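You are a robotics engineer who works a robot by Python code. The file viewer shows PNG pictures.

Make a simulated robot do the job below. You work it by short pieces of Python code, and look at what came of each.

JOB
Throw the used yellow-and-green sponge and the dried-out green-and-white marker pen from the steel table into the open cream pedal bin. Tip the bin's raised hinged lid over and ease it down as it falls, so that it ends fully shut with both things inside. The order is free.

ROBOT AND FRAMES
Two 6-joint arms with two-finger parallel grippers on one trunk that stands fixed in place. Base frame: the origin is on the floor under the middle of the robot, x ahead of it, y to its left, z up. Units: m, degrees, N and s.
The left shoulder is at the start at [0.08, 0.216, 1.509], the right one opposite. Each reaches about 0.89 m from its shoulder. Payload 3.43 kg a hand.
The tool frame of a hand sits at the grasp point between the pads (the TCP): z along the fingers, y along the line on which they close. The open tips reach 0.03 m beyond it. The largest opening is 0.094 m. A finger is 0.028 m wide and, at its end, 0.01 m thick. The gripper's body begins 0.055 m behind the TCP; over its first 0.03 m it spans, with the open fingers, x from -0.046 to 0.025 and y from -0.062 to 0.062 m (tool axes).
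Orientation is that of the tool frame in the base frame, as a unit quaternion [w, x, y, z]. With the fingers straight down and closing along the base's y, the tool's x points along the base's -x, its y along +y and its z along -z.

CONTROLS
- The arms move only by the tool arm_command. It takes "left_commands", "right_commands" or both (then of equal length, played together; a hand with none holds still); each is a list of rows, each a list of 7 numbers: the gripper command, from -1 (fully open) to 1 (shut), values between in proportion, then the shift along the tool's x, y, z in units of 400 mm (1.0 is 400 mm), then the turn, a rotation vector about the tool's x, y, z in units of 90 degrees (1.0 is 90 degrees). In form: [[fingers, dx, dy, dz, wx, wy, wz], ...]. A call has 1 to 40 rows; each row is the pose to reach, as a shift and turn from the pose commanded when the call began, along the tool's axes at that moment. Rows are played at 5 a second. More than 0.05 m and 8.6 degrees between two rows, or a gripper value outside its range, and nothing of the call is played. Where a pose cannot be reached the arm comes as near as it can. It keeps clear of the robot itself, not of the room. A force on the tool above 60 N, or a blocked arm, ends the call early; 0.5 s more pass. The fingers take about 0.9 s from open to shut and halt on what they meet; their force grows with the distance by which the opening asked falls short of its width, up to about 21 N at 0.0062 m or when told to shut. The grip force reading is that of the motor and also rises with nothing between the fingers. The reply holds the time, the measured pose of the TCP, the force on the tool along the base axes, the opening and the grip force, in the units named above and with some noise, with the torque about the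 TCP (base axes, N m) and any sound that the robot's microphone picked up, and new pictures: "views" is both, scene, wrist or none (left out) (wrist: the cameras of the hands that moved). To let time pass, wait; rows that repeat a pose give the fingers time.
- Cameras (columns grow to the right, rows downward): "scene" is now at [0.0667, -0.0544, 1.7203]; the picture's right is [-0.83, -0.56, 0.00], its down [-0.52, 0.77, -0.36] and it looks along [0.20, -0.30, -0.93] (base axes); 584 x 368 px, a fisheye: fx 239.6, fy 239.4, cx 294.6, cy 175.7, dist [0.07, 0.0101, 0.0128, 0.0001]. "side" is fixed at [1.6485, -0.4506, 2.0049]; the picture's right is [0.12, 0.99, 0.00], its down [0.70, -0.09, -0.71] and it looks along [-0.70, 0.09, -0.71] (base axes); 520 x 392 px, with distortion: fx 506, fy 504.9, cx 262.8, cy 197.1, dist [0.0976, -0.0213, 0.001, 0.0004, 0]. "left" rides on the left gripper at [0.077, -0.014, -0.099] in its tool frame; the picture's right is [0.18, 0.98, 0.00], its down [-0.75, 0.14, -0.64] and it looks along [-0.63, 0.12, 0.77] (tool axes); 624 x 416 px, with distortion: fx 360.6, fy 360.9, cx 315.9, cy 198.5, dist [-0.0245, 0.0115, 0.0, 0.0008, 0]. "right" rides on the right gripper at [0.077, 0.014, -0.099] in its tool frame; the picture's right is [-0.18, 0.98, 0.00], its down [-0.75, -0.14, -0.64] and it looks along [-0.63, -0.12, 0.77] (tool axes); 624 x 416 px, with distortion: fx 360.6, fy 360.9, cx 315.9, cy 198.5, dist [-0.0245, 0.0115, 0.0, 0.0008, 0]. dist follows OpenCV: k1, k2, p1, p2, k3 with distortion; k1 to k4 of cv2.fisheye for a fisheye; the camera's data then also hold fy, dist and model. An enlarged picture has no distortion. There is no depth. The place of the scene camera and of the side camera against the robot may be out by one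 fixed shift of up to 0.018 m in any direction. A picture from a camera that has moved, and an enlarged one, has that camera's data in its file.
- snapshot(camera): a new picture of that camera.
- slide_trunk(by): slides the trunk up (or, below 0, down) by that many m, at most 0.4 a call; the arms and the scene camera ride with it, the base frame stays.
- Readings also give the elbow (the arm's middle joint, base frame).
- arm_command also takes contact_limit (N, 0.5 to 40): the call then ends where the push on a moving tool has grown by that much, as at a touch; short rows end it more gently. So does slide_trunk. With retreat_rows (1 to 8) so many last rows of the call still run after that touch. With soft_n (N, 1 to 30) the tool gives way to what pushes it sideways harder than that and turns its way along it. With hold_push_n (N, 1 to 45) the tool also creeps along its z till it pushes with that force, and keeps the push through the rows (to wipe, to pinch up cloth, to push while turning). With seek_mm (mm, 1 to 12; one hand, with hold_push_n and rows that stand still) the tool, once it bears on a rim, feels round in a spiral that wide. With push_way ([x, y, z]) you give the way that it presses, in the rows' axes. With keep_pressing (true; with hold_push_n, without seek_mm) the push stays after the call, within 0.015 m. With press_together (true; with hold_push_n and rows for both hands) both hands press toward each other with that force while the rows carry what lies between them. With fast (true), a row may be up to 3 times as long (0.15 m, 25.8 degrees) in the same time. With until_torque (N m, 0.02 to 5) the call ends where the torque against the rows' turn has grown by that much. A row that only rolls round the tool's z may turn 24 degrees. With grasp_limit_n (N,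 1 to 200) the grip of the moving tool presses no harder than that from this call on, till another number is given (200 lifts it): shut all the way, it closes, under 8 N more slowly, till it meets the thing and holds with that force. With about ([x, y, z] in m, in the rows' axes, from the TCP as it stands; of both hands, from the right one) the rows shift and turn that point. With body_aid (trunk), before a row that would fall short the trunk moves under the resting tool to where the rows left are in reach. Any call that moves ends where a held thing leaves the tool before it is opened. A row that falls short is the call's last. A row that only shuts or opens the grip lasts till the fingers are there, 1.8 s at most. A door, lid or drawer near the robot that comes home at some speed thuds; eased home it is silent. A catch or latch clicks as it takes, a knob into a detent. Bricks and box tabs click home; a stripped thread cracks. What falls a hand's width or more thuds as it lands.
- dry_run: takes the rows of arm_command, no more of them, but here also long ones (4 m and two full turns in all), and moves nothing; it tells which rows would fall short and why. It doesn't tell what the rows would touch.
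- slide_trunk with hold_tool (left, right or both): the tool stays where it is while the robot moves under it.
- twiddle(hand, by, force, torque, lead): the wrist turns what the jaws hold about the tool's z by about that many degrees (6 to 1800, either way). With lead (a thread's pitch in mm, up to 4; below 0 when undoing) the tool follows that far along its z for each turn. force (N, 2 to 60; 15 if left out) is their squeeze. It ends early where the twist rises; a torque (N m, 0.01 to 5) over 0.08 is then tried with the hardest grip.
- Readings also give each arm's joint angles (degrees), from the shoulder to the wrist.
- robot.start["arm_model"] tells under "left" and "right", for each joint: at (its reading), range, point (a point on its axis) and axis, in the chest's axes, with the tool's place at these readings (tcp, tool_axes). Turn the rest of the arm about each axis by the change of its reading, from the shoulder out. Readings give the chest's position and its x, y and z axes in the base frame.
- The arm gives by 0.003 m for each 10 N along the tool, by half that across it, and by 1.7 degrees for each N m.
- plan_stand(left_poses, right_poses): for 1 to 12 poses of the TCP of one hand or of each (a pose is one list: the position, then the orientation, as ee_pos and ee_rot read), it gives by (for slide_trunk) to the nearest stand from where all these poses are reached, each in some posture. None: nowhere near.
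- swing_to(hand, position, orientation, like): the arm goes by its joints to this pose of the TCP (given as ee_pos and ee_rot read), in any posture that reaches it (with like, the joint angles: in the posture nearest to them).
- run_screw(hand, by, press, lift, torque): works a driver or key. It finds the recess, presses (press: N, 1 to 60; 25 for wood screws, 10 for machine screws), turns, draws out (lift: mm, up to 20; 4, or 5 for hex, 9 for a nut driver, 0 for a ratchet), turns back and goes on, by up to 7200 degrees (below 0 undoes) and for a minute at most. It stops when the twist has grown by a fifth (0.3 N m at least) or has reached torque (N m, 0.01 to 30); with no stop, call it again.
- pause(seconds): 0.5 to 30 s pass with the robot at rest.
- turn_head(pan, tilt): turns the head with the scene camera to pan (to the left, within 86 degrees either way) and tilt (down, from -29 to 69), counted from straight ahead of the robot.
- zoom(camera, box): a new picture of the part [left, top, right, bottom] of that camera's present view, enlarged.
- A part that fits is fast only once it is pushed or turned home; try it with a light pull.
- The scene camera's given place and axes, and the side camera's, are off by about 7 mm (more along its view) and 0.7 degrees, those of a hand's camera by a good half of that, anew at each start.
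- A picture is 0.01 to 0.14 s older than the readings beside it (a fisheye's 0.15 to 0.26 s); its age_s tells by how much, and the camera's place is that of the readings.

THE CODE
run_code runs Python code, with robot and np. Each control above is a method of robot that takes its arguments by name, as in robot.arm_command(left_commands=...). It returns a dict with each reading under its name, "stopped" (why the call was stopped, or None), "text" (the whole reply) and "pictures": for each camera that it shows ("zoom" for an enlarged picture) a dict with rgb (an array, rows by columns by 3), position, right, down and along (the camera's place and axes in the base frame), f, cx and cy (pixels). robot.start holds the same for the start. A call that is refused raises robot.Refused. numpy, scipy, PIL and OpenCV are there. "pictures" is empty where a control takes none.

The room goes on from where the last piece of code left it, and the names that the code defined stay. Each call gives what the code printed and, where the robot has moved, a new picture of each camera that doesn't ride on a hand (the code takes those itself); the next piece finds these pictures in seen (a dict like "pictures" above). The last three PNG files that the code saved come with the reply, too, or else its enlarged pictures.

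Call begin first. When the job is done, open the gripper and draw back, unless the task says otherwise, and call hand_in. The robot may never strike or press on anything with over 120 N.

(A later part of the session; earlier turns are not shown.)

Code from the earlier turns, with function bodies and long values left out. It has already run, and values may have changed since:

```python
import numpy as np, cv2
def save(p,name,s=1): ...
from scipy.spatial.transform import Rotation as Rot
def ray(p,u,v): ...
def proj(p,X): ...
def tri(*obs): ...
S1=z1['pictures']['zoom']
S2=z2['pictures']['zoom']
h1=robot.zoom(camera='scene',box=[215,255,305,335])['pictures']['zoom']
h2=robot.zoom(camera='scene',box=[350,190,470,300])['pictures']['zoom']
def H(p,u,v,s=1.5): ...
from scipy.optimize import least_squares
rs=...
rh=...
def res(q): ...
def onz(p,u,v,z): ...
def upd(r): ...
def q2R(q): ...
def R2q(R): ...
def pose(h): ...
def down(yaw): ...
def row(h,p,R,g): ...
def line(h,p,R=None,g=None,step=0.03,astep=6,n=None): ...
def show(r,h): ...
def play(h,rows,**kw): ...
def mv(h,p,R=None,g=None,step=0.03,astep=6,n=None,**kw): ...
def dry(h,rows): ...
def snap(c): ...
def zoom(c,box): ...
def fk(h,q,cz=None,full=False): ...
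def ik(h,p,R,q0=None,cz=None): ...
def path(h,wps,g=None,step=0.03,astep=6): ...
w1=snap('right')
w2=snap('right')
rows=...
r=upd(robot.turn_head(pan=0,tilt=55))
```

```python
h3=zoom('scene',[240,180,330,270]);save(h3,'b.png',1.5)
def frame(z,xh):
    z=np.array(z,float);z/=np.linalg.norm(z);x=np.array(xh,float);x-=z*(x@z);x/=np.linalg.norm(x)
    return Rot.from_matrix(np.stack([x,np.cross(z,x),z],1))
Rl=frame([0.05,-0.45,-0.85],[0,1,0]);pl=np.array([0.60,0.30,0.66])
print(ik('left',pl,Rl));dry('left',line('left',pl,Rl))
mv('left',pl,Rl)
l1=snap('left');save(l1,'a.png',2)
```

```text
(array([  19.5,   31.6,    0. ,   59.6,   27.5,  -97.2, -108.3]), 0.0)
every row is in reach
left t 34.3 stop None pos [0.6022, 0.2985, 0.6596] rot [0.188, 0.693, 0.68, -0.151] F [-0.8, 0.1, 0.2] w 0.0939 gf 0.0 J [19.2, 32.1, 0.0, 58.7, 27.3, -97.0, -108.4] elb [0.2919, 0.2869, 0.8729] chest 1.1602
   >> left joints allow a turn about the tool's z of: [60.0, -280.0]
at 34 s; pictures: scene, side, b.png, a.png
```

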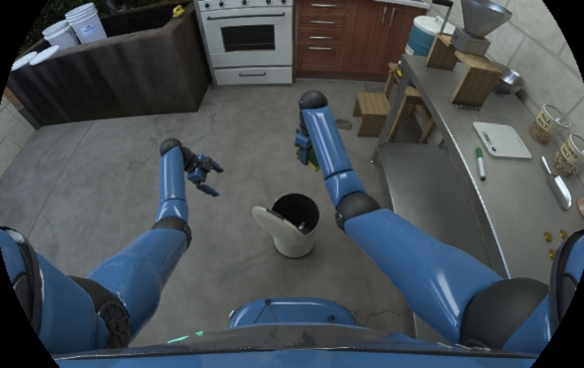

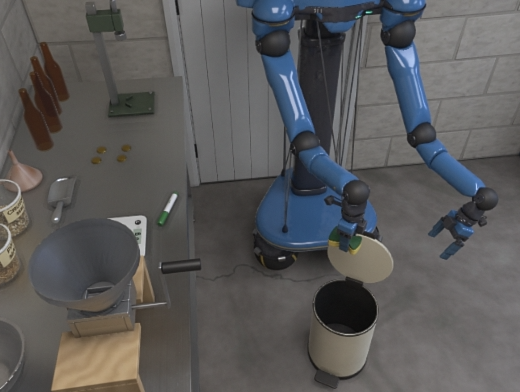

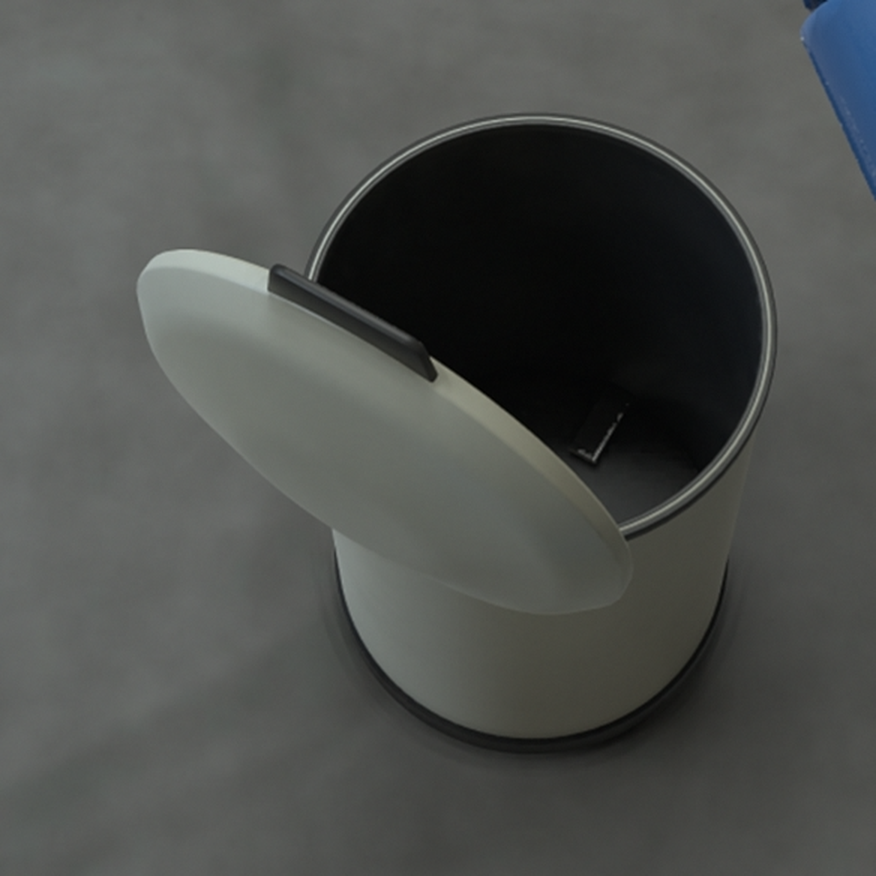

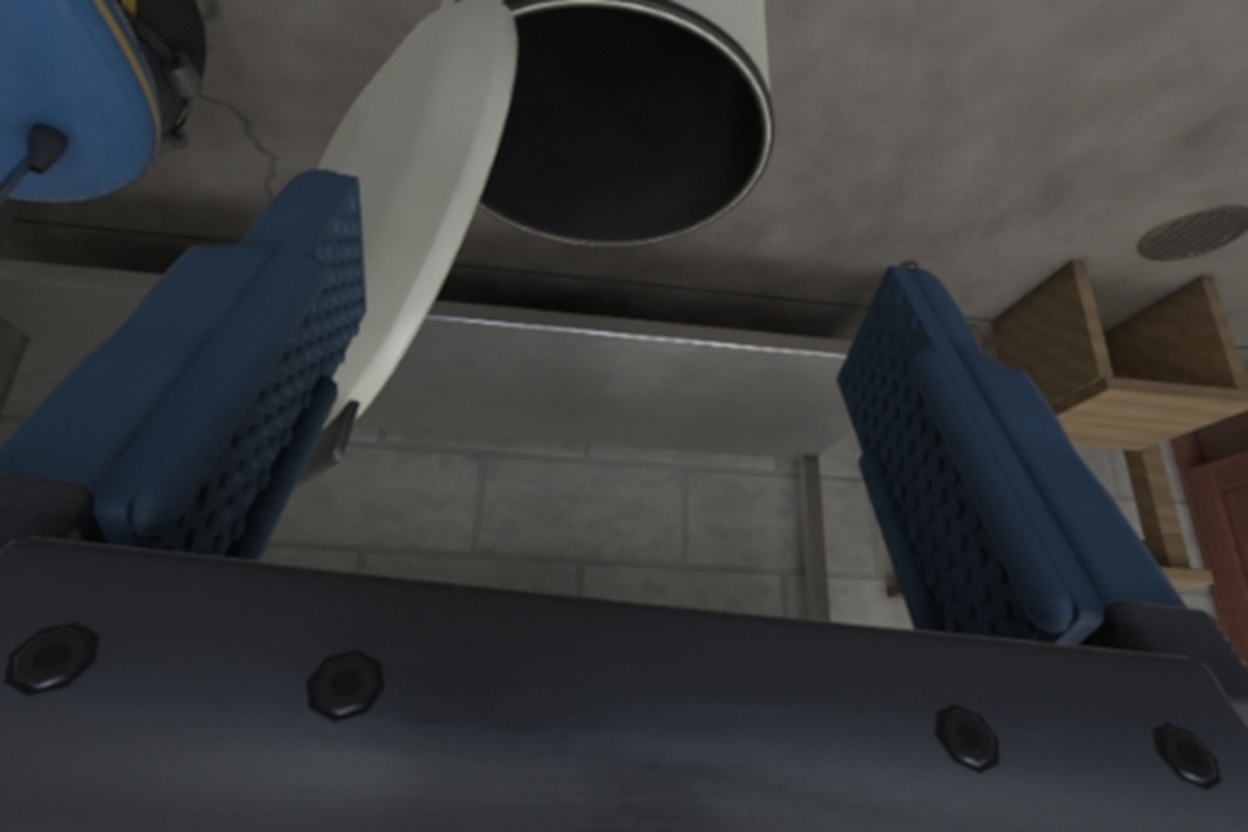

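```python
a=np.array([0.46,0.89,0])
Rl=frame([0.0,-0.05,-1],a);pl=np.array([0.635,0.23,0.74])
print(ik('left',pl,Rl));dry('left',line('left',pl,Rl))
mv('left',pl,Rl)
l2=snap('left');save(l2,'a.png',2)
l2z=zoom('left',[200,0,460,300]);save(l2z,'b.png',2)
```

```text
(array([   2.5,   35.5,    0. ,   71.6,    3. , -107.2, -119. ]), 0.0)
every row is in reach
left t 36.1 stop None pos [0.6338, 0.2307, 0.7409] rot [0.022, 0.854, 0.52, -0.011] F [-0.4, 0.1, 0.0] w 0.0939 gf 0.1 J [2.6, 35.2, 0.0, 72.1, 3.0, -107.2, -119.0] elb [0.3154, 0.2268, 0.8858] chest 1.1613
   >> left joints allow a turn about the tool's z of: [50.0, -290.0]
at 36 s; pictures: scene, side, a.png, b.png
```

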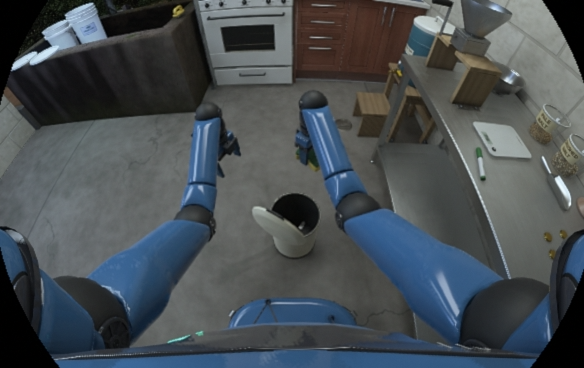

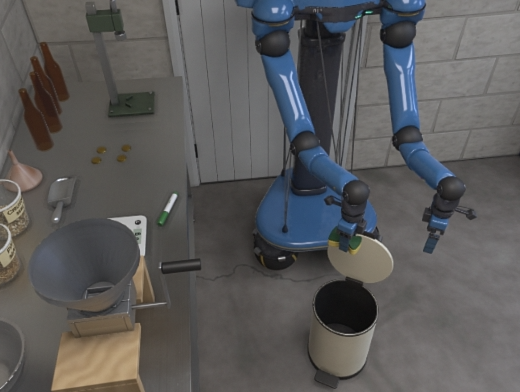

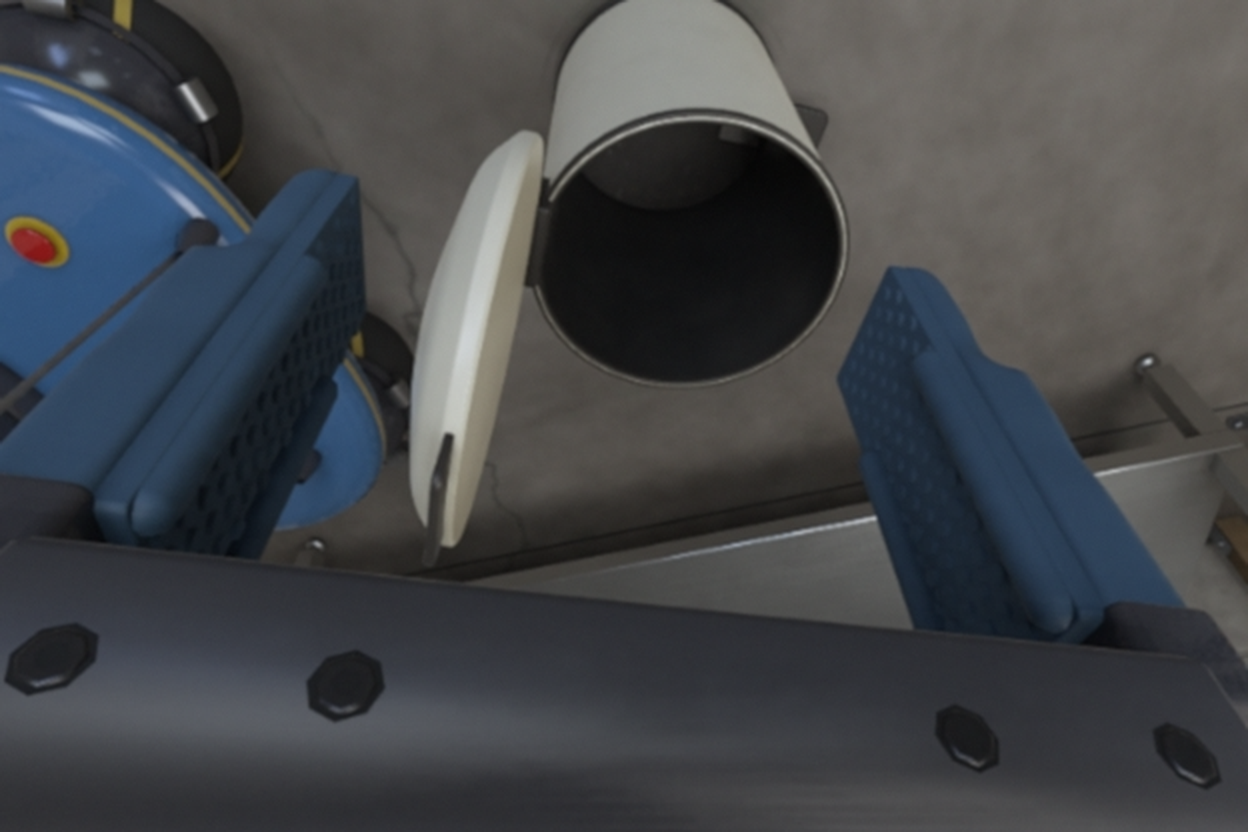

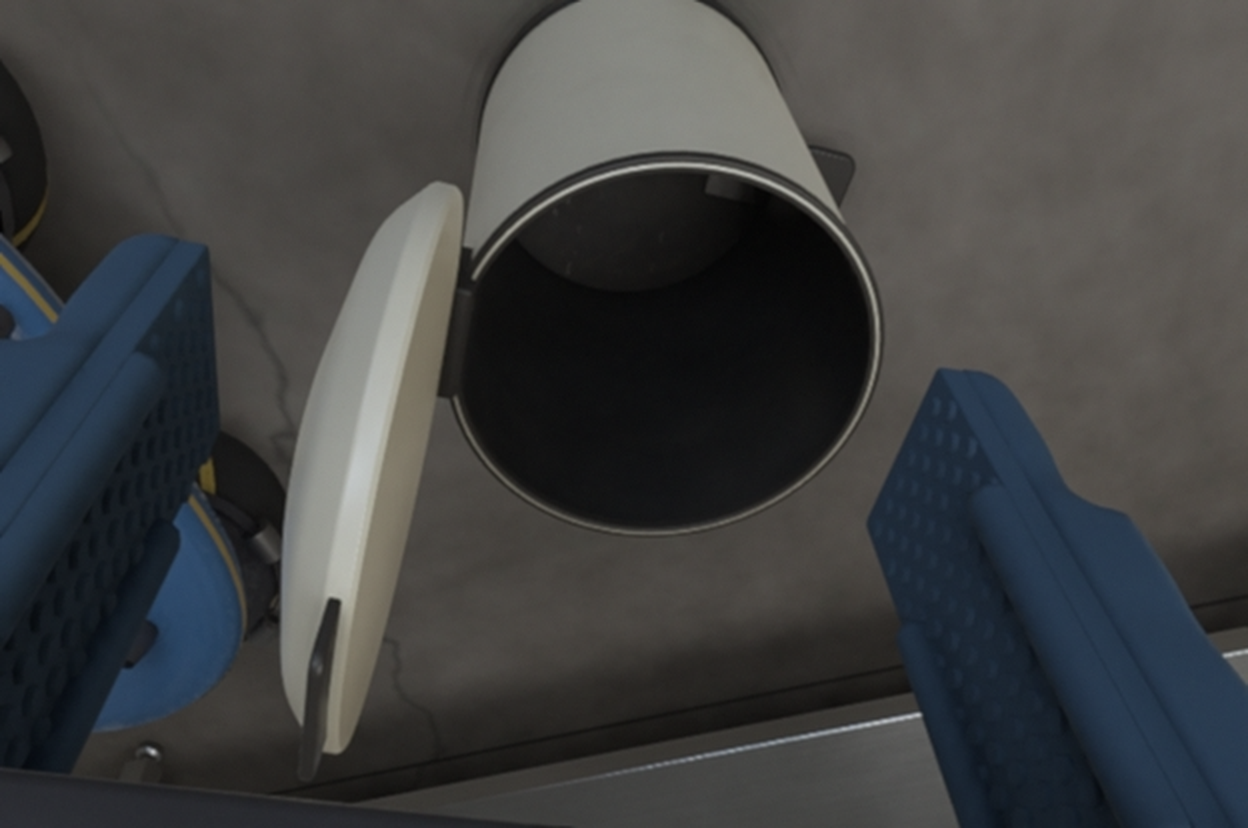

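```python
RIM={'l2z':(l2z,2,[(475,275),(510,228),(560,192),(620,168),(680,163),(740,172),(800,202),(850,252),(876,320),(868,385),(830,450),(770,500),(700,527),(650,532),(590,525),(530,500),(480,455),(458,410)]),
'h3':(h3,1.5,[(312,275),(345,210),(410,153),(470,128),(535,119),(610,130),(680,167),(740,232),(770,320),(757,405),(715,470),(660,512),(625,529)]),
'l1':(l1,2,[(530,7),(660,12),(720,45),(760,95),(767,130),(750,180),(700,222),(610,243),(540,233),(490,210)]),
'h1':(h1,1.5,rh),'S2':(S2,1,rs)}
from scipy.ndimage import map_coordinates
def ridge(p,s,pts,w=4):
    g=p['rgb'].astype(float).mean(2);P=(np.array(pts)+.5)/s-.5;c=P.mean(0);out=[]
    for x in P:
        n=(x-c)/np.linalg.norm(x-c);ts=np.linspace(-w,w*0.6,41)
        v=map_coordinates(g,[x[1]+ts*n[1],x[0]+ts*n[0]],order=3,mode='nearest')
        from scipy.signal import find_peaks
        pk=find_peaks(v,prominence=8)[0]
        if len(pk): out.append(x+ts[pk[0]]*n)
    return np.array(out)
RP={k:(p,ridge(p,s,pts)) for k,(p,s,pts) in RIM.items()}
def circ(P):
    s=least_squares(lambda q:np.hypot(P[:,0]-q[0],P[:,1]-q[1])-q[2],[0.62,0,0.12]);return s.x.round(4),np.std(s.fun).round(4)
for z in (0.33,0.34,0.35):
    for k,(p,P) in RP.items():
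        print(z,k,len(P),circ(np.array([onz(p,u,v,z) for u,v in P])))
print('tab L base',tri(H(l2z,334,600,2),H(h3,269,290),H(l1,353,404,2)))
print('tab L tip',tri(H(l2z,318,662,2),H(h3,276,268),H(l1,337,456,2)))
print('tab R tip',tri(H(l2z,307,774,2),H(h3,420,348)))
```

```text
0.33 l2z 18 (array([ 0.6169, -0.0166,  0.1262]), np.float64(0.0002))
0.33 h3 13 (array([ 0.6304, -0.0027,  0.1219]), np.float64(0.0009))
0.33 l1 8 (array([ 0.6152, -0.0243,  0.127 ]), np.float64(0.0002))
0.33 h1 10 (array([0.634 , 0.0031, 0.1217]), np.float64(0.0009))
0.33 S2 12 (array([ 0.6139, -0.0045,  0.1211]), np.float64(0.0002))
0.34 l2z 18 (array([ 0.6177, -0.0101,  0.1237]), np.float64(0.0002))
0.34 h3 13 (array([ 0.6256, -0.0027,  0.1208]), np.float64(0.0009))
0.34 l1 8 (array([ 0.6144, -0.0129,  0.1237]), np.float64(0.0002))
0.34 h1 10 (array([0.6304, 0.0028, 0.1208]), np.float64(0.0009))
0.34 S2 12 (array([ 0.6201, -0.0072,  0.1204]), np.float64(0.0002))
0.35 l2z 18 (array([ 0.6185, -0.0037,  0.1212]), np.float64(0.0002))
0.35 h3 13 (array([ 0.6207, -0.0027,  0.1196]), np.float64(0.0009))
0.35 l1 8 (array([ 0.6136, -0.0015,  0.1203]), np.float64(0.0002))
0.35 h1 10 (array([0.6268, 0.0026, 0.12  ]), np.float64(0.0008))
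0.35 S2 12 (array([ 0.6262, -0.0098,  0.1196]), np.float64(0.0002))
tab L base (array([0.5099, 0.105 , 0.6006]), [0.0013, 0.0022, 0.0034])
tab L tip (array([0.5068, 0.1003, 0.6235]), [0.0008, 0.0033, 0.0041])
tab R tip (array([0.4757, 0.0436, 0.6232]), [0.0013, 0.0013])
at 36 s; pictures: none, as the robot has not moved
```

```python
C=np.array([0.618,-0.003,0.351]);F=np.array([0.866,-0.5,0]);A=np.array([0.5,0.866,0]);Z=np.array([0,0,1.])
HG=C-0.125*F+[0,0,0.006]
def lidpts(th=95):
    u=np.cos(np.radians(th))*F+np.sin(np.radians(th))*Z;n=-np.sin(np.radians(th))*F+np.cos(np.radians(th))*Z
    P=[HG+u*(0.128+rr*np.cos(t))+A*rr*np.sin(t)+n*d for rr,d in((0.128,-0.005),(0.128,0.01),(0.07,0.025)) for t in np.linspace(0,2*np.pi,48)]
    P+=[HG+u*0.27+A*s for s in(-.035,0,.035)]
    return np.array(P)
def segd(P,a,b):
    d=b-a;t=np.clip((P-a)@d/(d@d),0,1);return np.linalg.norm(P-a-t[:,None]*d,axis=1).min()
def clear(h,q,cz,th=95):
    P,R,pts=fk(h,q,cz,True);L=lidpts(th)
    return dict(upper=round(segd(L,pts[1],pts[3])-0.06,3),fore=round(min(segd(L,pts[3],pts[4]),segd(L,pts[4],pts[5]))-0.045,3),hand=round(segd(L,pts[5],P+R.apply([0,0,-0.06]))-0.06,3),cam=round(segd(L,P+R.apply([0,0,-0.12]),P+R.apply([0.085,0,-0.105]))-0.02,3))
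for tilt in (0,10):
  for z in (0.36,0.32,0.28):
    for cz in (0.92,0.88,0.84,0.8):
        R=Rot.from_rotvec(np.radians(tilt)*np.array([1,0,0]))*down(60)
        q,e=ik('right',np.array([0.622,-0.03,z]),R,cz=cz)
        if e<0.002: print(tilt,z,cz,q,clear('right',q,cz))
```

```text
0 0.36 0.92 [-18.9  43.    0.   32.5   0.  -75.5 -41.1] {'upper': np.float64(0.129), 'fore': np.float64(0.033), 'hand': np.float64(0.09), 'cam': np.float64(0.127)}
0 0.36 0.88 [-18.9  39.2   0.   47.    0.  -86.2 -41.1] {'upper': np.float64(0.11), 'fore': np.float64(0.018), 'hand': np.float64(0.09), 'cam': np.float64(0.127)}
0 0.36 0.84 [-18.9  38.1   0.   56.2   0.  -94.3 -41.1] {'upper': np.float64(0.097), 'fore': np.float64(0.01), 'hand': np.float64(0.09), 'cam': np.float64(0.127)}
0 0.36 0.8 [ -18.9   38.3    0.    63.     0.  -101.4  -41.1] {'upper': np.float64(0.086), 'fore': np.float64(0.003), 'hand': np.float64(0.09), 'cam': np.float64(0.127)}
0 0.32 0.88 [-18.9  43.    0.   32.5   0.  -75.5 -41.1] {'upper': np.float64(0.107), 'fore': np.float64(0.015), 'hand': np.float64(0.079), 'cam': np.float64(0.123)}
0 0.32 0.84 [-18.9  39.2   0.   47.    0.  -86.2 -41.1] {'upper': np.float64(0.094), 'fore': np.float64(0.006), 'hand': np.float64(0.079), 'cam': np.float64(0.122)}
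0 0.32 0.8 [-18.9  38.1   0.   56.2   0.  -94.3 -41.1] {'upper': np.float64(0.087), 'fore': np.float64(0.0), 'hand': np.float64(0.079), 'cam': np.float64(0.122)}
0 0.28 0.84 [-18.9  43.    0.   32.5   0.  -75.5 -41.1] {'upper': np.float64(0.088), 'fore': np.float64(0.004), 'hand': np.float64(0.077), 'cam': np.float64(0.12)}
0 0.28 0.8 [-18.9  39.2   0.   47.    0.  -86.2 -41.1] {'upper': np.float64(0.083), 'fore': np.float64(-0.002), 'hand': np.float64(0.077), 'cam': np.float64(0.119)}
10 0.36 0.92 [-15.5  39.4   0.   38.6  10.  -75.6 -46.8] {'upper': np.float64(0.137), 'fore': np.float64(0.048), 'hand': np.float64(0.093), 'cam': np.float64(0.133)}
10 0.36 0.88 [-15.5  36.6   0.   51.1   9.7 -85.1 -45.1] {'upper': np.float64(0.122), 'fore': np.float64(0.038), 'hand': np.float64(0.093), 'cam': np.float64(0.133)}
10 0.36 0.84 [-15.5  35.8   0.   59.7   9.6 -92.8 -43.8] {'upper': np.float64(0.11), 'fore': np.float64(0.03), 'hand': np.float64(0.093), 'cam': np.float64(0.133)}
10 0.36 0.8 [-15.5  36.2   0.   66.3   9.8 -99.6 -42.6] {'upper': np.float64(0.1), 'fore': np.float64(0.025), 'hand': np.float64(0.093), 'cam': np.float64(0.133)}
10 0.32 0.88 [-15.5  39.4   0.   38.6  10.  -75.6 -46.8] {'upper': np.float64(0.117), 'fore': np.float64(0.033), 'hand': np.float64(0.083), 'cam': np.float64(0.13)}
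10 0.32 0.84 [-15.5  36.6   0.   51.1   9.7 -85.1 -45.1] {'upper': np.float64(0.108), 'fore': np.float64(0.026), 'hand': np.float64(0.083), 'cam': np.float64(0.13)}
10 0.32 0.8 [-15.5  35.8   0.   59.7   9.6 -92.8 -43.8] {'upper': np.float64(0.102), 'fore': np.float64(0.022), 'hand': np.float64(0.084), 'cam': np.float64(0.13)}
10 0.28 0.84 [-15.5  39.4   0.   38.6  10.  -75.6 -46.8] {'upper': np.float64(0.101), 'fore': np.float64(0.024), 'hand': np.float64(0.083), 'cam': np.float64(0.128)}
10 0.28 0.8 [-15.5  36.6   0.   51.1   9.7 -85.1 -45.1] {'upper': np.float64(0.099), 'fore': np.float64(0.02), 'hand': np.float64(0.083), 'cam': np.float64(0.128)}
at 36 s; pictures: none, as the robot has not moved
```

```python
Rd=Rot.from_rotvec(np.radians(12)*np.array([1,0,0]))*down(60)
for z in (0.49,0.45,0.41,0.37,0.32):
    q,e=ik('right',np.array([0.625,-0.03,z]),Rd,cz=0.88);print(z,e,q,{k:float(v) for k,v in clear('right',q,0.88).items()})
mv('left',[0.60,0.42,0.76],frame([0,-0.05,-1],A))
mv('right',[0.625,-0.03,0.72],Rd)
r=upd(robot.slide_trunk(by=-0.28,contact_limit=8));show(r,'right')
save(zoom('side',[270,150,430,392]),'a.png',1.5)
save(zoom('scene',[200,90,400,290]),'b.png',1.5)
```

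```text
0.49 0.0 [ -14.7   37.9    0.    72.1   12.1 -106.5  -41.5] {'upper': 0.121, 'fore': 0.07, 'hand': 0.113, 'cam': 0.149}
0.45 0.0 [ -14.7   36.6    0.    67.2   11.8 -100.4  -42.8] {'upper': 0.123, 'fore': 0.06, 'hand': 0.116, 'cam': 0.145}
0.41 0.0 [-14.7  36.    0.   60.9  11.6 -93.8 -44.2] {'upper': 0.124, 'fore': 0.051, 'hand': 0.116, 'cam': 0.141}
0.37 0.0 [-14.7  36.6   0.   52.7  11.6 -86.3 -45.7] {'upper': 0.123, 'fore': 0.044, 'hand': 0.1, 'cam': 0.138}
0.32 0.0 [-14.7  40.    0.   37.4  12.  -74.6 -48.2] {'upper': 0.118, 'fore': 0.039, 'hand': 0.088, 'cam': 0.135}
left t 38.0 stop None pos [0.5985, 0.4182, 0.7592] rot [0.024, 0.865, 0.5, -0.013] F [0.1, 0.4, 0.3] w 0.0939 gf 0.1 J [22.4, 37.1, 0.0, 72.1, 3.0, -110.2, -141.3] elb [0.3099, 0.3082, 0.8942] chest 1.1613
   >> left joints allow a turn about the tool's z of: [30.0, -310.0]
right t 39.0 stop None pos [0.6239, -0.029, 0.7185] rot [0.055, -0.495, 0.863, 0.09] F [-0.2, 0.1, -0.3] w 0.0427 gf 8.2 J [-14.8, 35.9, 0.0, 66.4, 11.7, -98.6, -42.7] elb [0.315, -0.1583, 0.8848] chest 1.1613
   >> right joints allow a turn about the tool's z of: [210.0, -130.0]
right t 57.3 stop None pos [0.6241, -0.0305, 0.4396] rot [0.055, -0.494, 0.863, 0.089] F [1.0, -0.6, 0.3] w 0.0427 gf 7.9 J [-14.8, 35.9, 0.0, 66.7, 11.6, -99.0, -42.6] elb [0.3136, -0.1545, 0.607] chest 0.8787
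at 57 s; pictures: scene, side, a.png, b.png
```

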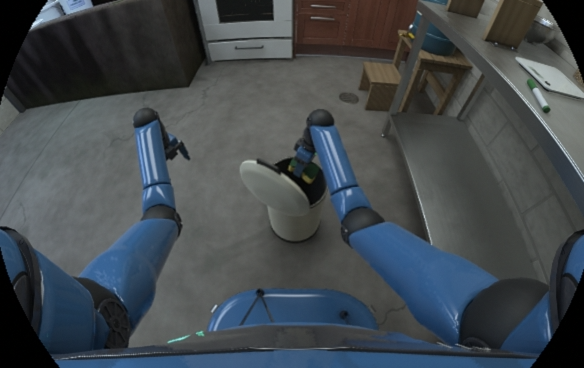

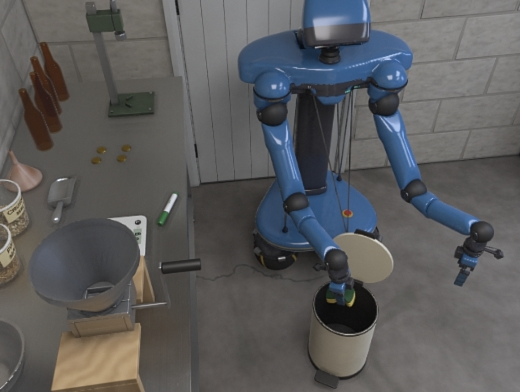

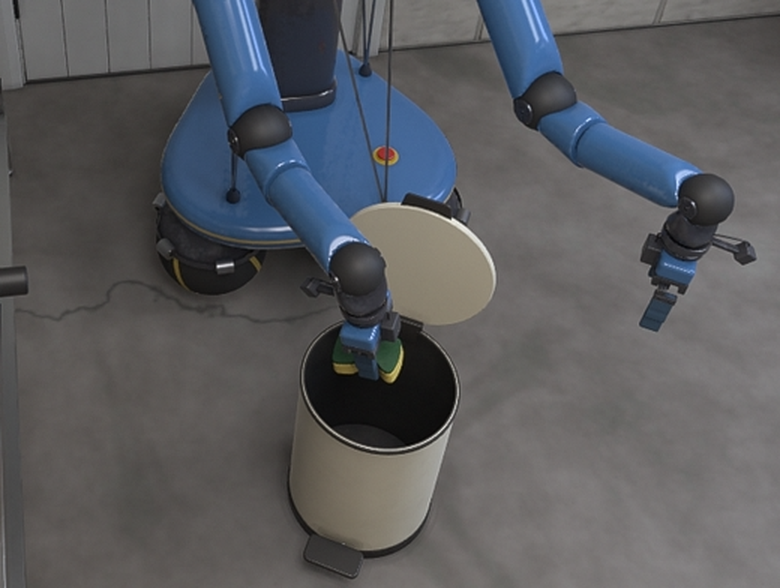

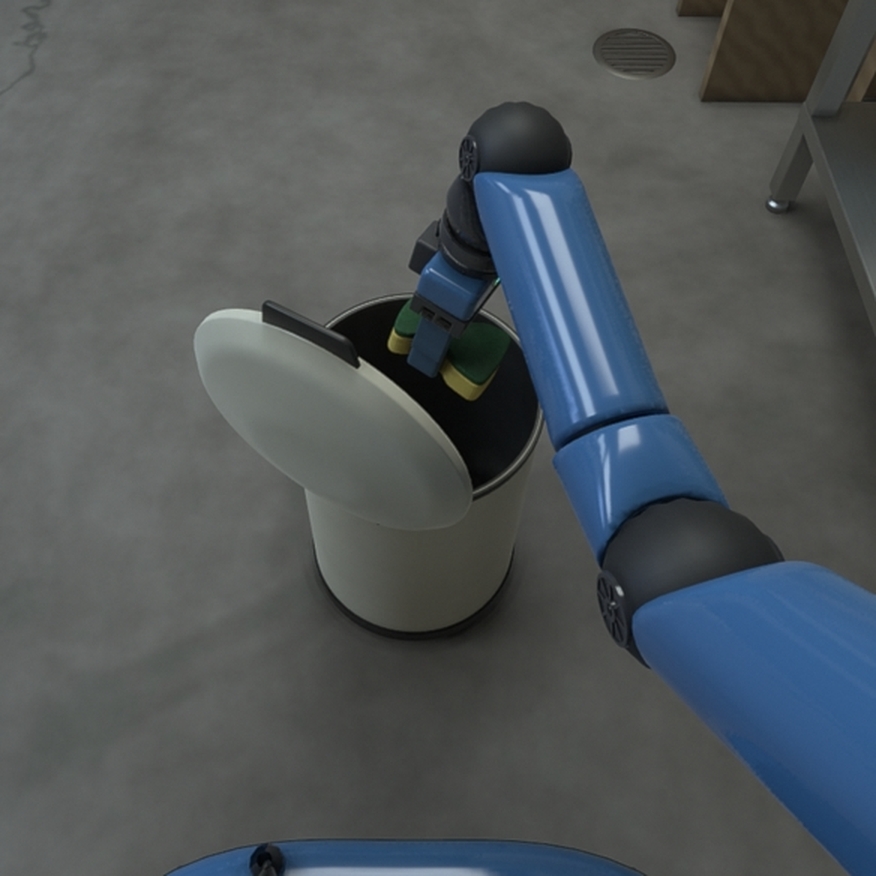

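```python
r=mv('right',[0.622,-0.025,0.32],Rd,step=0.015,contact_limit=5)
save(zoom('side',[290,220,410,392]),'a.png',1.5)
if not r['stopped']:
    r=play('right',[[-1,0,0,0,0,0,0]]*4)
    r=upd(robot.pause(seconds=0.7));show(r,'right')
    save(snap('right'),'b.png',1.5)
    save(zoom('scene',[240,140,350,250]),'c.png',1.2)
```

```text
right t 62.5 stop None pos [0.6199, -0.0252, 0.3201] rot [0.052, -0.498, 0.861, 0.091] F [0.1, 0.3, 0.6] w 0.0427 gf 8.1 J [-15.2, 38.6, 0.0, 40.2, 11.9, -75.8, -47.5] elb [0.3249, -0.149, 0.62] chest 0.8787
   >> right joints allow a turn about the tool's z of: [220.0, -120.0]
right t 64.1 stop None pos [0.6199, -0.0252, 0.3198] rot [0.051, -0.498, 0.861, 0.09] F [-0.2, -0.4, 0.3] w 0.0941 gf 0.1 J [-15.2, 38.6, 0.0, 40.0, 11.9, -75.7, -47.5] elb [0.3249, -0.149, 0.62] chest 0.8787
   >> right joints allow a turn about the tool's z of: [220.0, -120.0]
   >> heard: thud
right t 64.8 stop None pos [0.6199, -0.0251, 0.3198] rot [0.051, -0.498, 0.861, 0.09] F [-0.4, 0.3, 0.6] w 0.0941 gf 0.0 J [-15.2, 38.6, 0.0, 40.0, 11.9, -75.7, -47.5] elb [0.3249, -0.149, 0.62] chest 0.8787
at 65 s; pictures: scene, side, a.png, b.png, c.png
```

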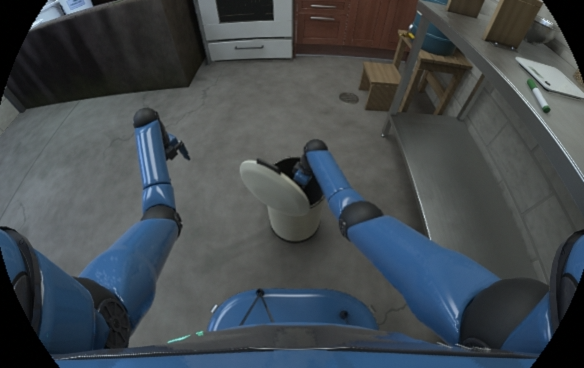

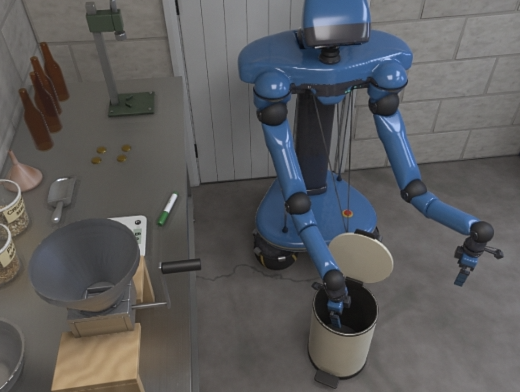

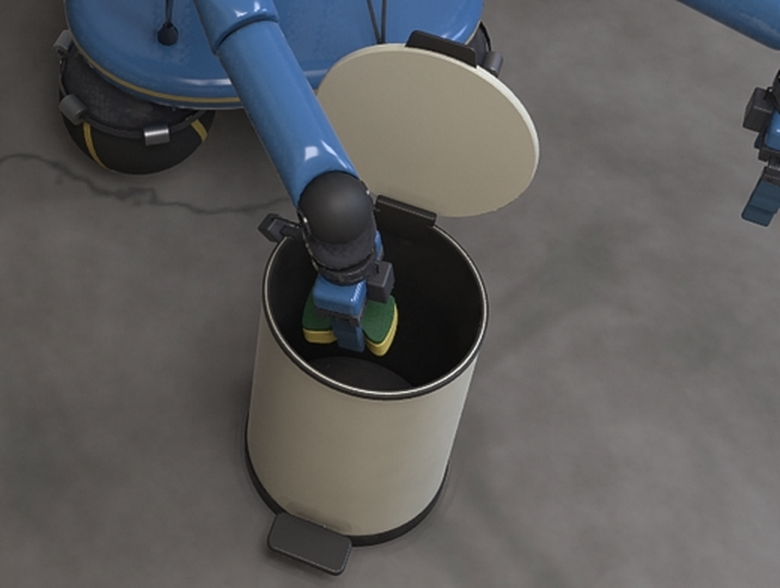

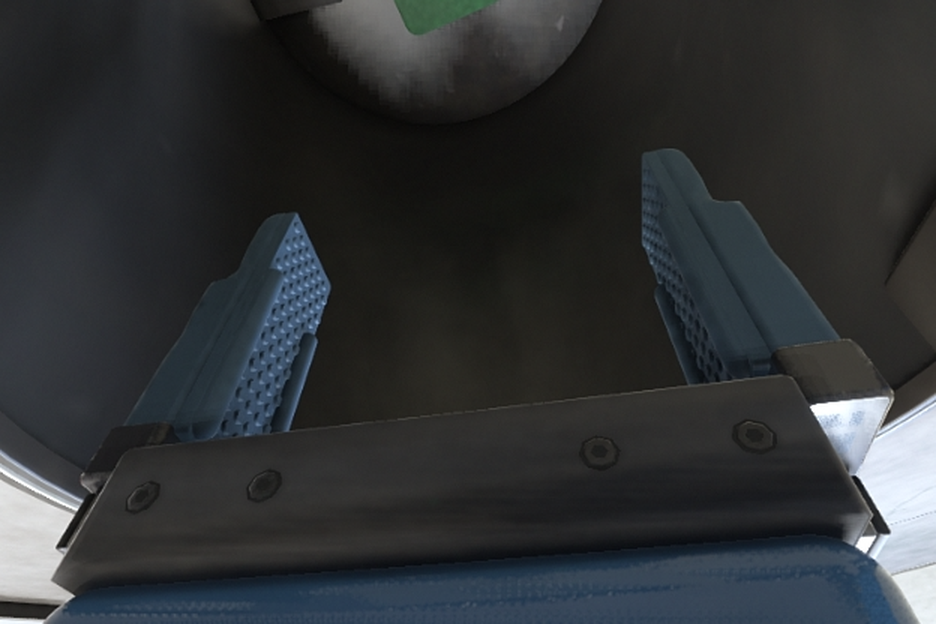

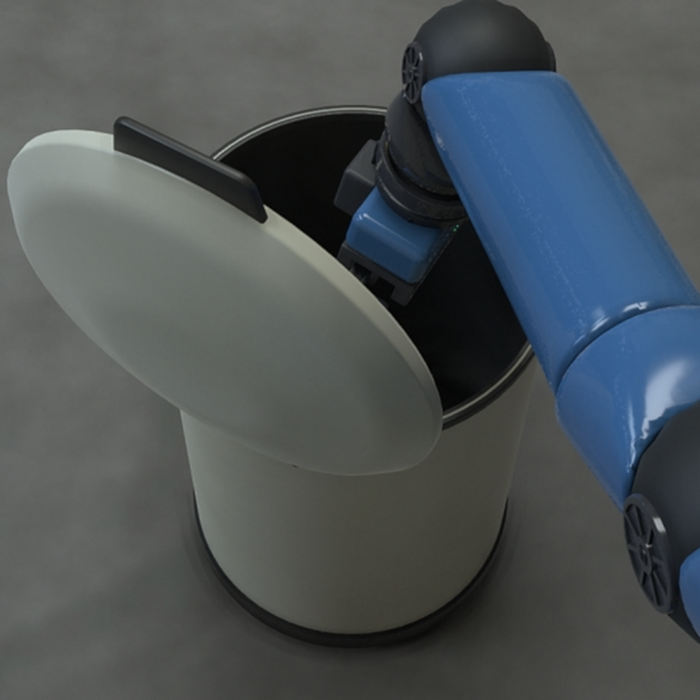

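```python
r=mv('right',[0.625,-0.035,0.48],Rd,step=0.02)
w3=snap('right');save(w3,'b.png',1.5)
r=upd(robot.slide_trunk(by=0.25));r=upd(robot.slide_trunk(by=0.245));show(r,'right')
rows=path('right',[([0.62,-0.30,1.0],down(20)),([0.525,-0.60,0.975],down(-21))],g=0.0,step=0.025,astep=5)
dry('right',rows)
r=play('right',rows)
w4=snap('right');save(w4,'a.png',2)
print(proj(w4,[[0.6009,-0.6312,0.8667],[0.4749,-0.5827,0.8697]])*2)
```

```text
right t 67.1 stop None pos [0.6261, -0.0345, 0.4824] rot [0.053, -0.497, 0.861, 0.089] F [0.2, 0.3, -0.3] w 0.0941 gf 0.0 J [-14.2, 37.6, 0.0, 71.3, 12.0, -105.4, -42.3] elb [0.3241, -0.1528, 0.6143] chest 0.8787
   >> right joints allow a turn about the tool's z of: [210.0, -130.0]
right t 74.2 stop None pos [0.6264, -0.0339, 0.9746] rot [0.052, -0.499, 0.861, 0.09] F [-0.3, -0.5, -0.1] w 0.0941 gf 0.1 J [-14.3, 37.7, 0.0, 71.4, 12.0, -105.7, -42.2] elb [0.3244, -0.1535, 1.1064] chest 1.3721
right hand would fall short: row 14 (row 14: joint 5 at its end (1 is at the shoulder); short by 0.025 m and 3.0 degrees; another posture of the arm reaches the last pose; with body_aid the robot looks for a place from which the rows are in reach)
right t 77.0 stop None pos [0.618, -0.3141, 1.0001] rot [0.001, -0.16, 0.987, -0.002] F [-0.2, 0.5, 0.0] w 0.0508 gf 0.0 J [10.3, 36.2, 0.0, 79.5, -0.2, -115.5, -28.7] elb [0.3198, -0.2594, 1.0998] chest 1.3704
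   >> right hand out of reach, approached as far as the arm can: row 12 (row 12: joint 5 at its end (1 is at the shoulder); short by 0.012 m and 2.0 degrees)
   >> right joints allow a turn about the tool's z of: [200.0, -140.0]
[[ -586.15306515  -137.92539252]
 [-2043.44159219 -2054.43346599]]
at 77 s; pictures: scene, side, b.png, a.png
```

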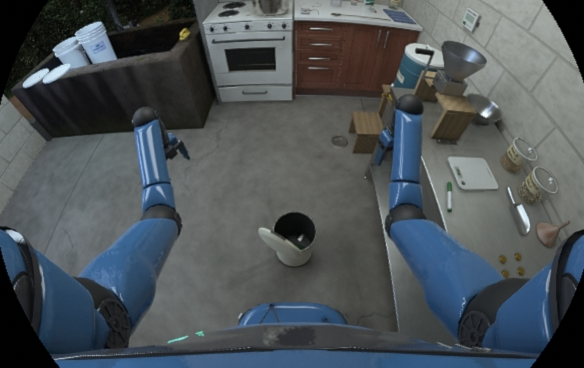

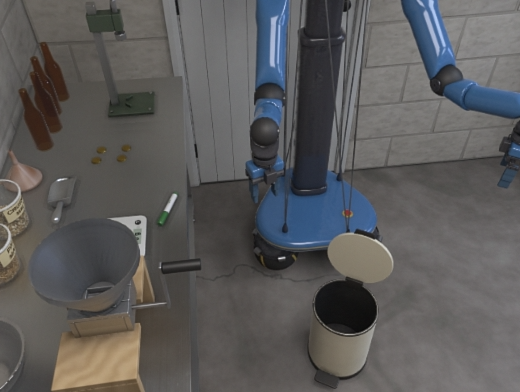

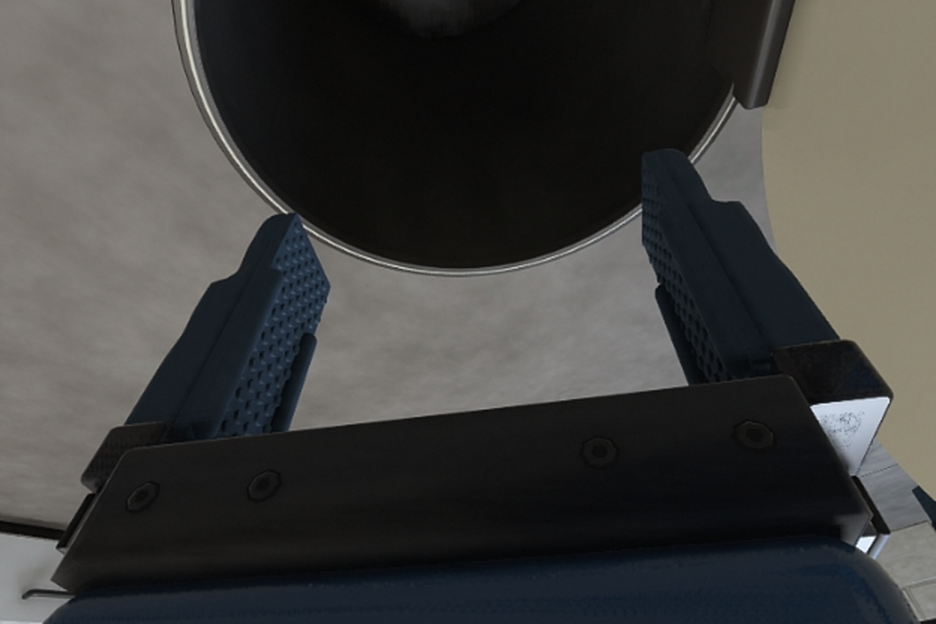

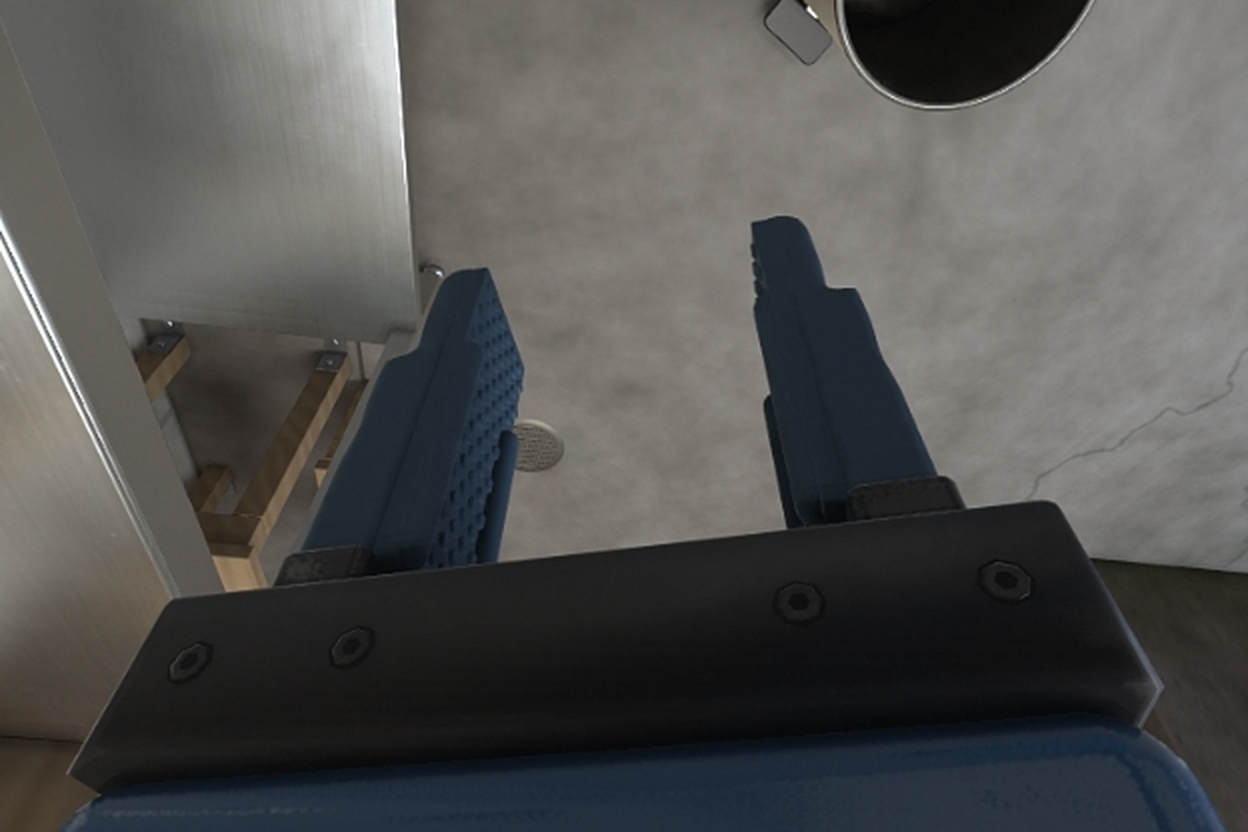

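```python
def safe(h,rows,**kw):
    t=robot.dry_run(**{h+'_commands':rows})['text']
    if 'every row is in reach' not in t: raise RuntimeError(t)
    return play(h,rows,**kw)
rows=path('right',[([0.625,-0.36,0.965],down(10)),([0.51,-0.596,0.965],down(-21))],g=0.0,step=0.025,astep=5)
r=safe('right',rows)
w4=snap('right');save(w4,'a.png',2)
print(proj(w4,[[0.6009,-0.6312,0.8667],[0.4749,-0.5827,0.8697]])*2)
```

```text
right t 80.4 stop None pos [0.5075, -0.5938, 0.9597] rot [0.0, 0.18, 0.984, 0.001] F [0.1, 0.1, 0.1] w 0.0471 gf 0.1 J [41.6, 38.8, 0.0, 67.4, 0.1, -106.3, -20.8] elb [0.2732, -0.3852, 1.1118] chest 1.3704
   >> right joints allow a turn about the tool's z of: [190.0, -150.0]
[[681.19132095 433.52142784]
 [605.67646159  36.52427086]]
at 80 s; pictures: scene, side, a.png
```

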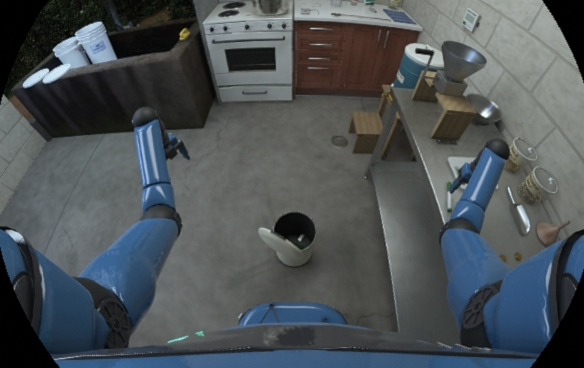

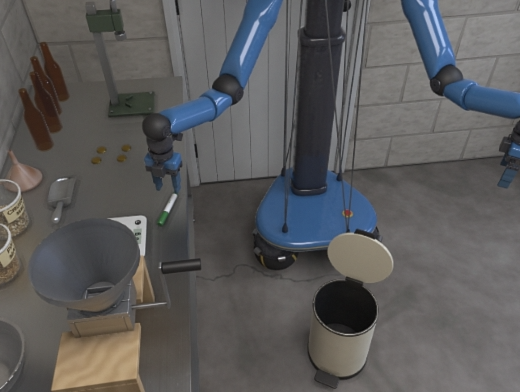

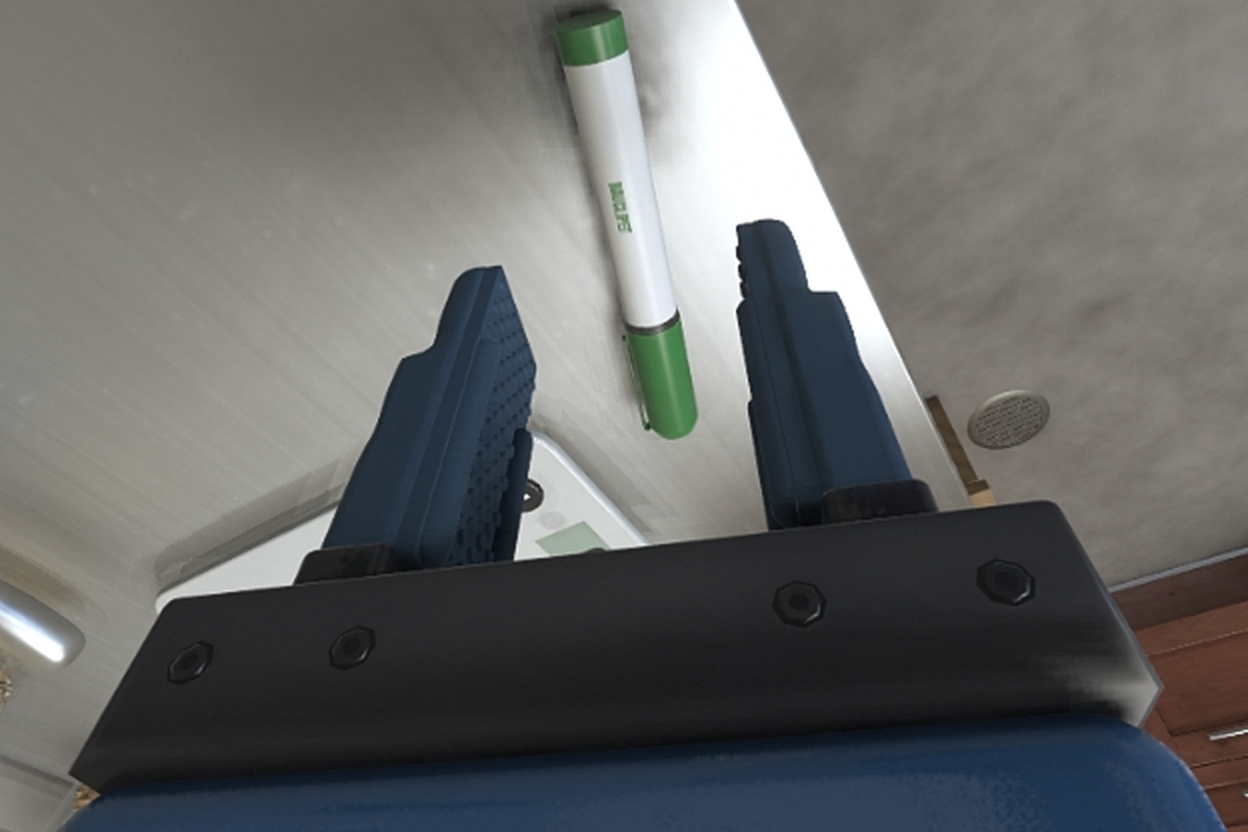

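```python
e1=onz(*H(w4,589,20,2),0.863);e2=onz(*H(w4,674,428,2),0.863);print(e1,e2,np.linalg.norm(e2-e1))
print(tri(H(w4,674,428,2),(S1,237,249),H(h2,164,177)),tri(H(w4,589,20,2),(S1,272,181),H(h2,207,316)))
m=(e1+e2)/2;yaw=np.degrees(np.arctan2(*(e2-e1)[[1,0]]));print(m,yaw)
safe('right',line('right',[m[0],m[1],0.915],down(yaw),step=0.015))
r=mv('right',[m[0],m[1],0.886],down(yaw),step=0.005,contact_limit=4)
save(snap('right'),'a.png',1.5)
save(zoom('side',[130,160,210,240]),'b.png',1.5)
```

```text
[ 0.4706236  -0.58521558  0.863     ] [ 0.59987503 -0.63362706  0.863     ] 0.13802029813832106
(array([ 0.5998, -0.6321,  0.8653]), [0.0017, 0.0007, 0.0021]) (array([ 0.4727, -0.5835,  0.8683]), [0.003, 0.0003, 0.0028])
[ 0.53524931 -0.60942132  0.863     ] -20.533577041582166
right t 81.6 stop None pos [0.5365, -0.6095, 0.9178] rot [-0.001, 0.18, 0.984, 0.002] F [-0.2, -0.3, 0.3] w 0.0471 gf 0.0 J [40.7, 45.4, 0.0, 47.5, 0.0, -93.1, -20.0] elb [0.2925, -0.3986, 1.1427] chest 1.3704
   >> right joints allow a turn about the tool's z of: [190.0, -150.0]
right t 83.7 stop stopped in row 7 (right hand): the force on the tool changed by as much as was asked; the commanded pose now lies on the row's line, as far along as the tool got pos [0.5369, -0.6112, 0.8912] rot [0.0, 0.181, 0.984, 0.0] F [-0.1, -0.6, 0.6] w 0.0472 gf 0.1 J [40.8, 46.6, 0.0, 40.3, 0.0, -86.9, -20.1] elb [0.2987, -0.4048, 1.148] chest 1.3703
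   >> right joints allow a turn about the tool's z of: [190.0, -150.0]
   >> stopped in row 7 (right hand): the force on the tool changed by as much as was asked; the commanded pose now lies on the row's line, as far along as the tool got
at 84 s; pictures: scene, side, a.png, b.png
```

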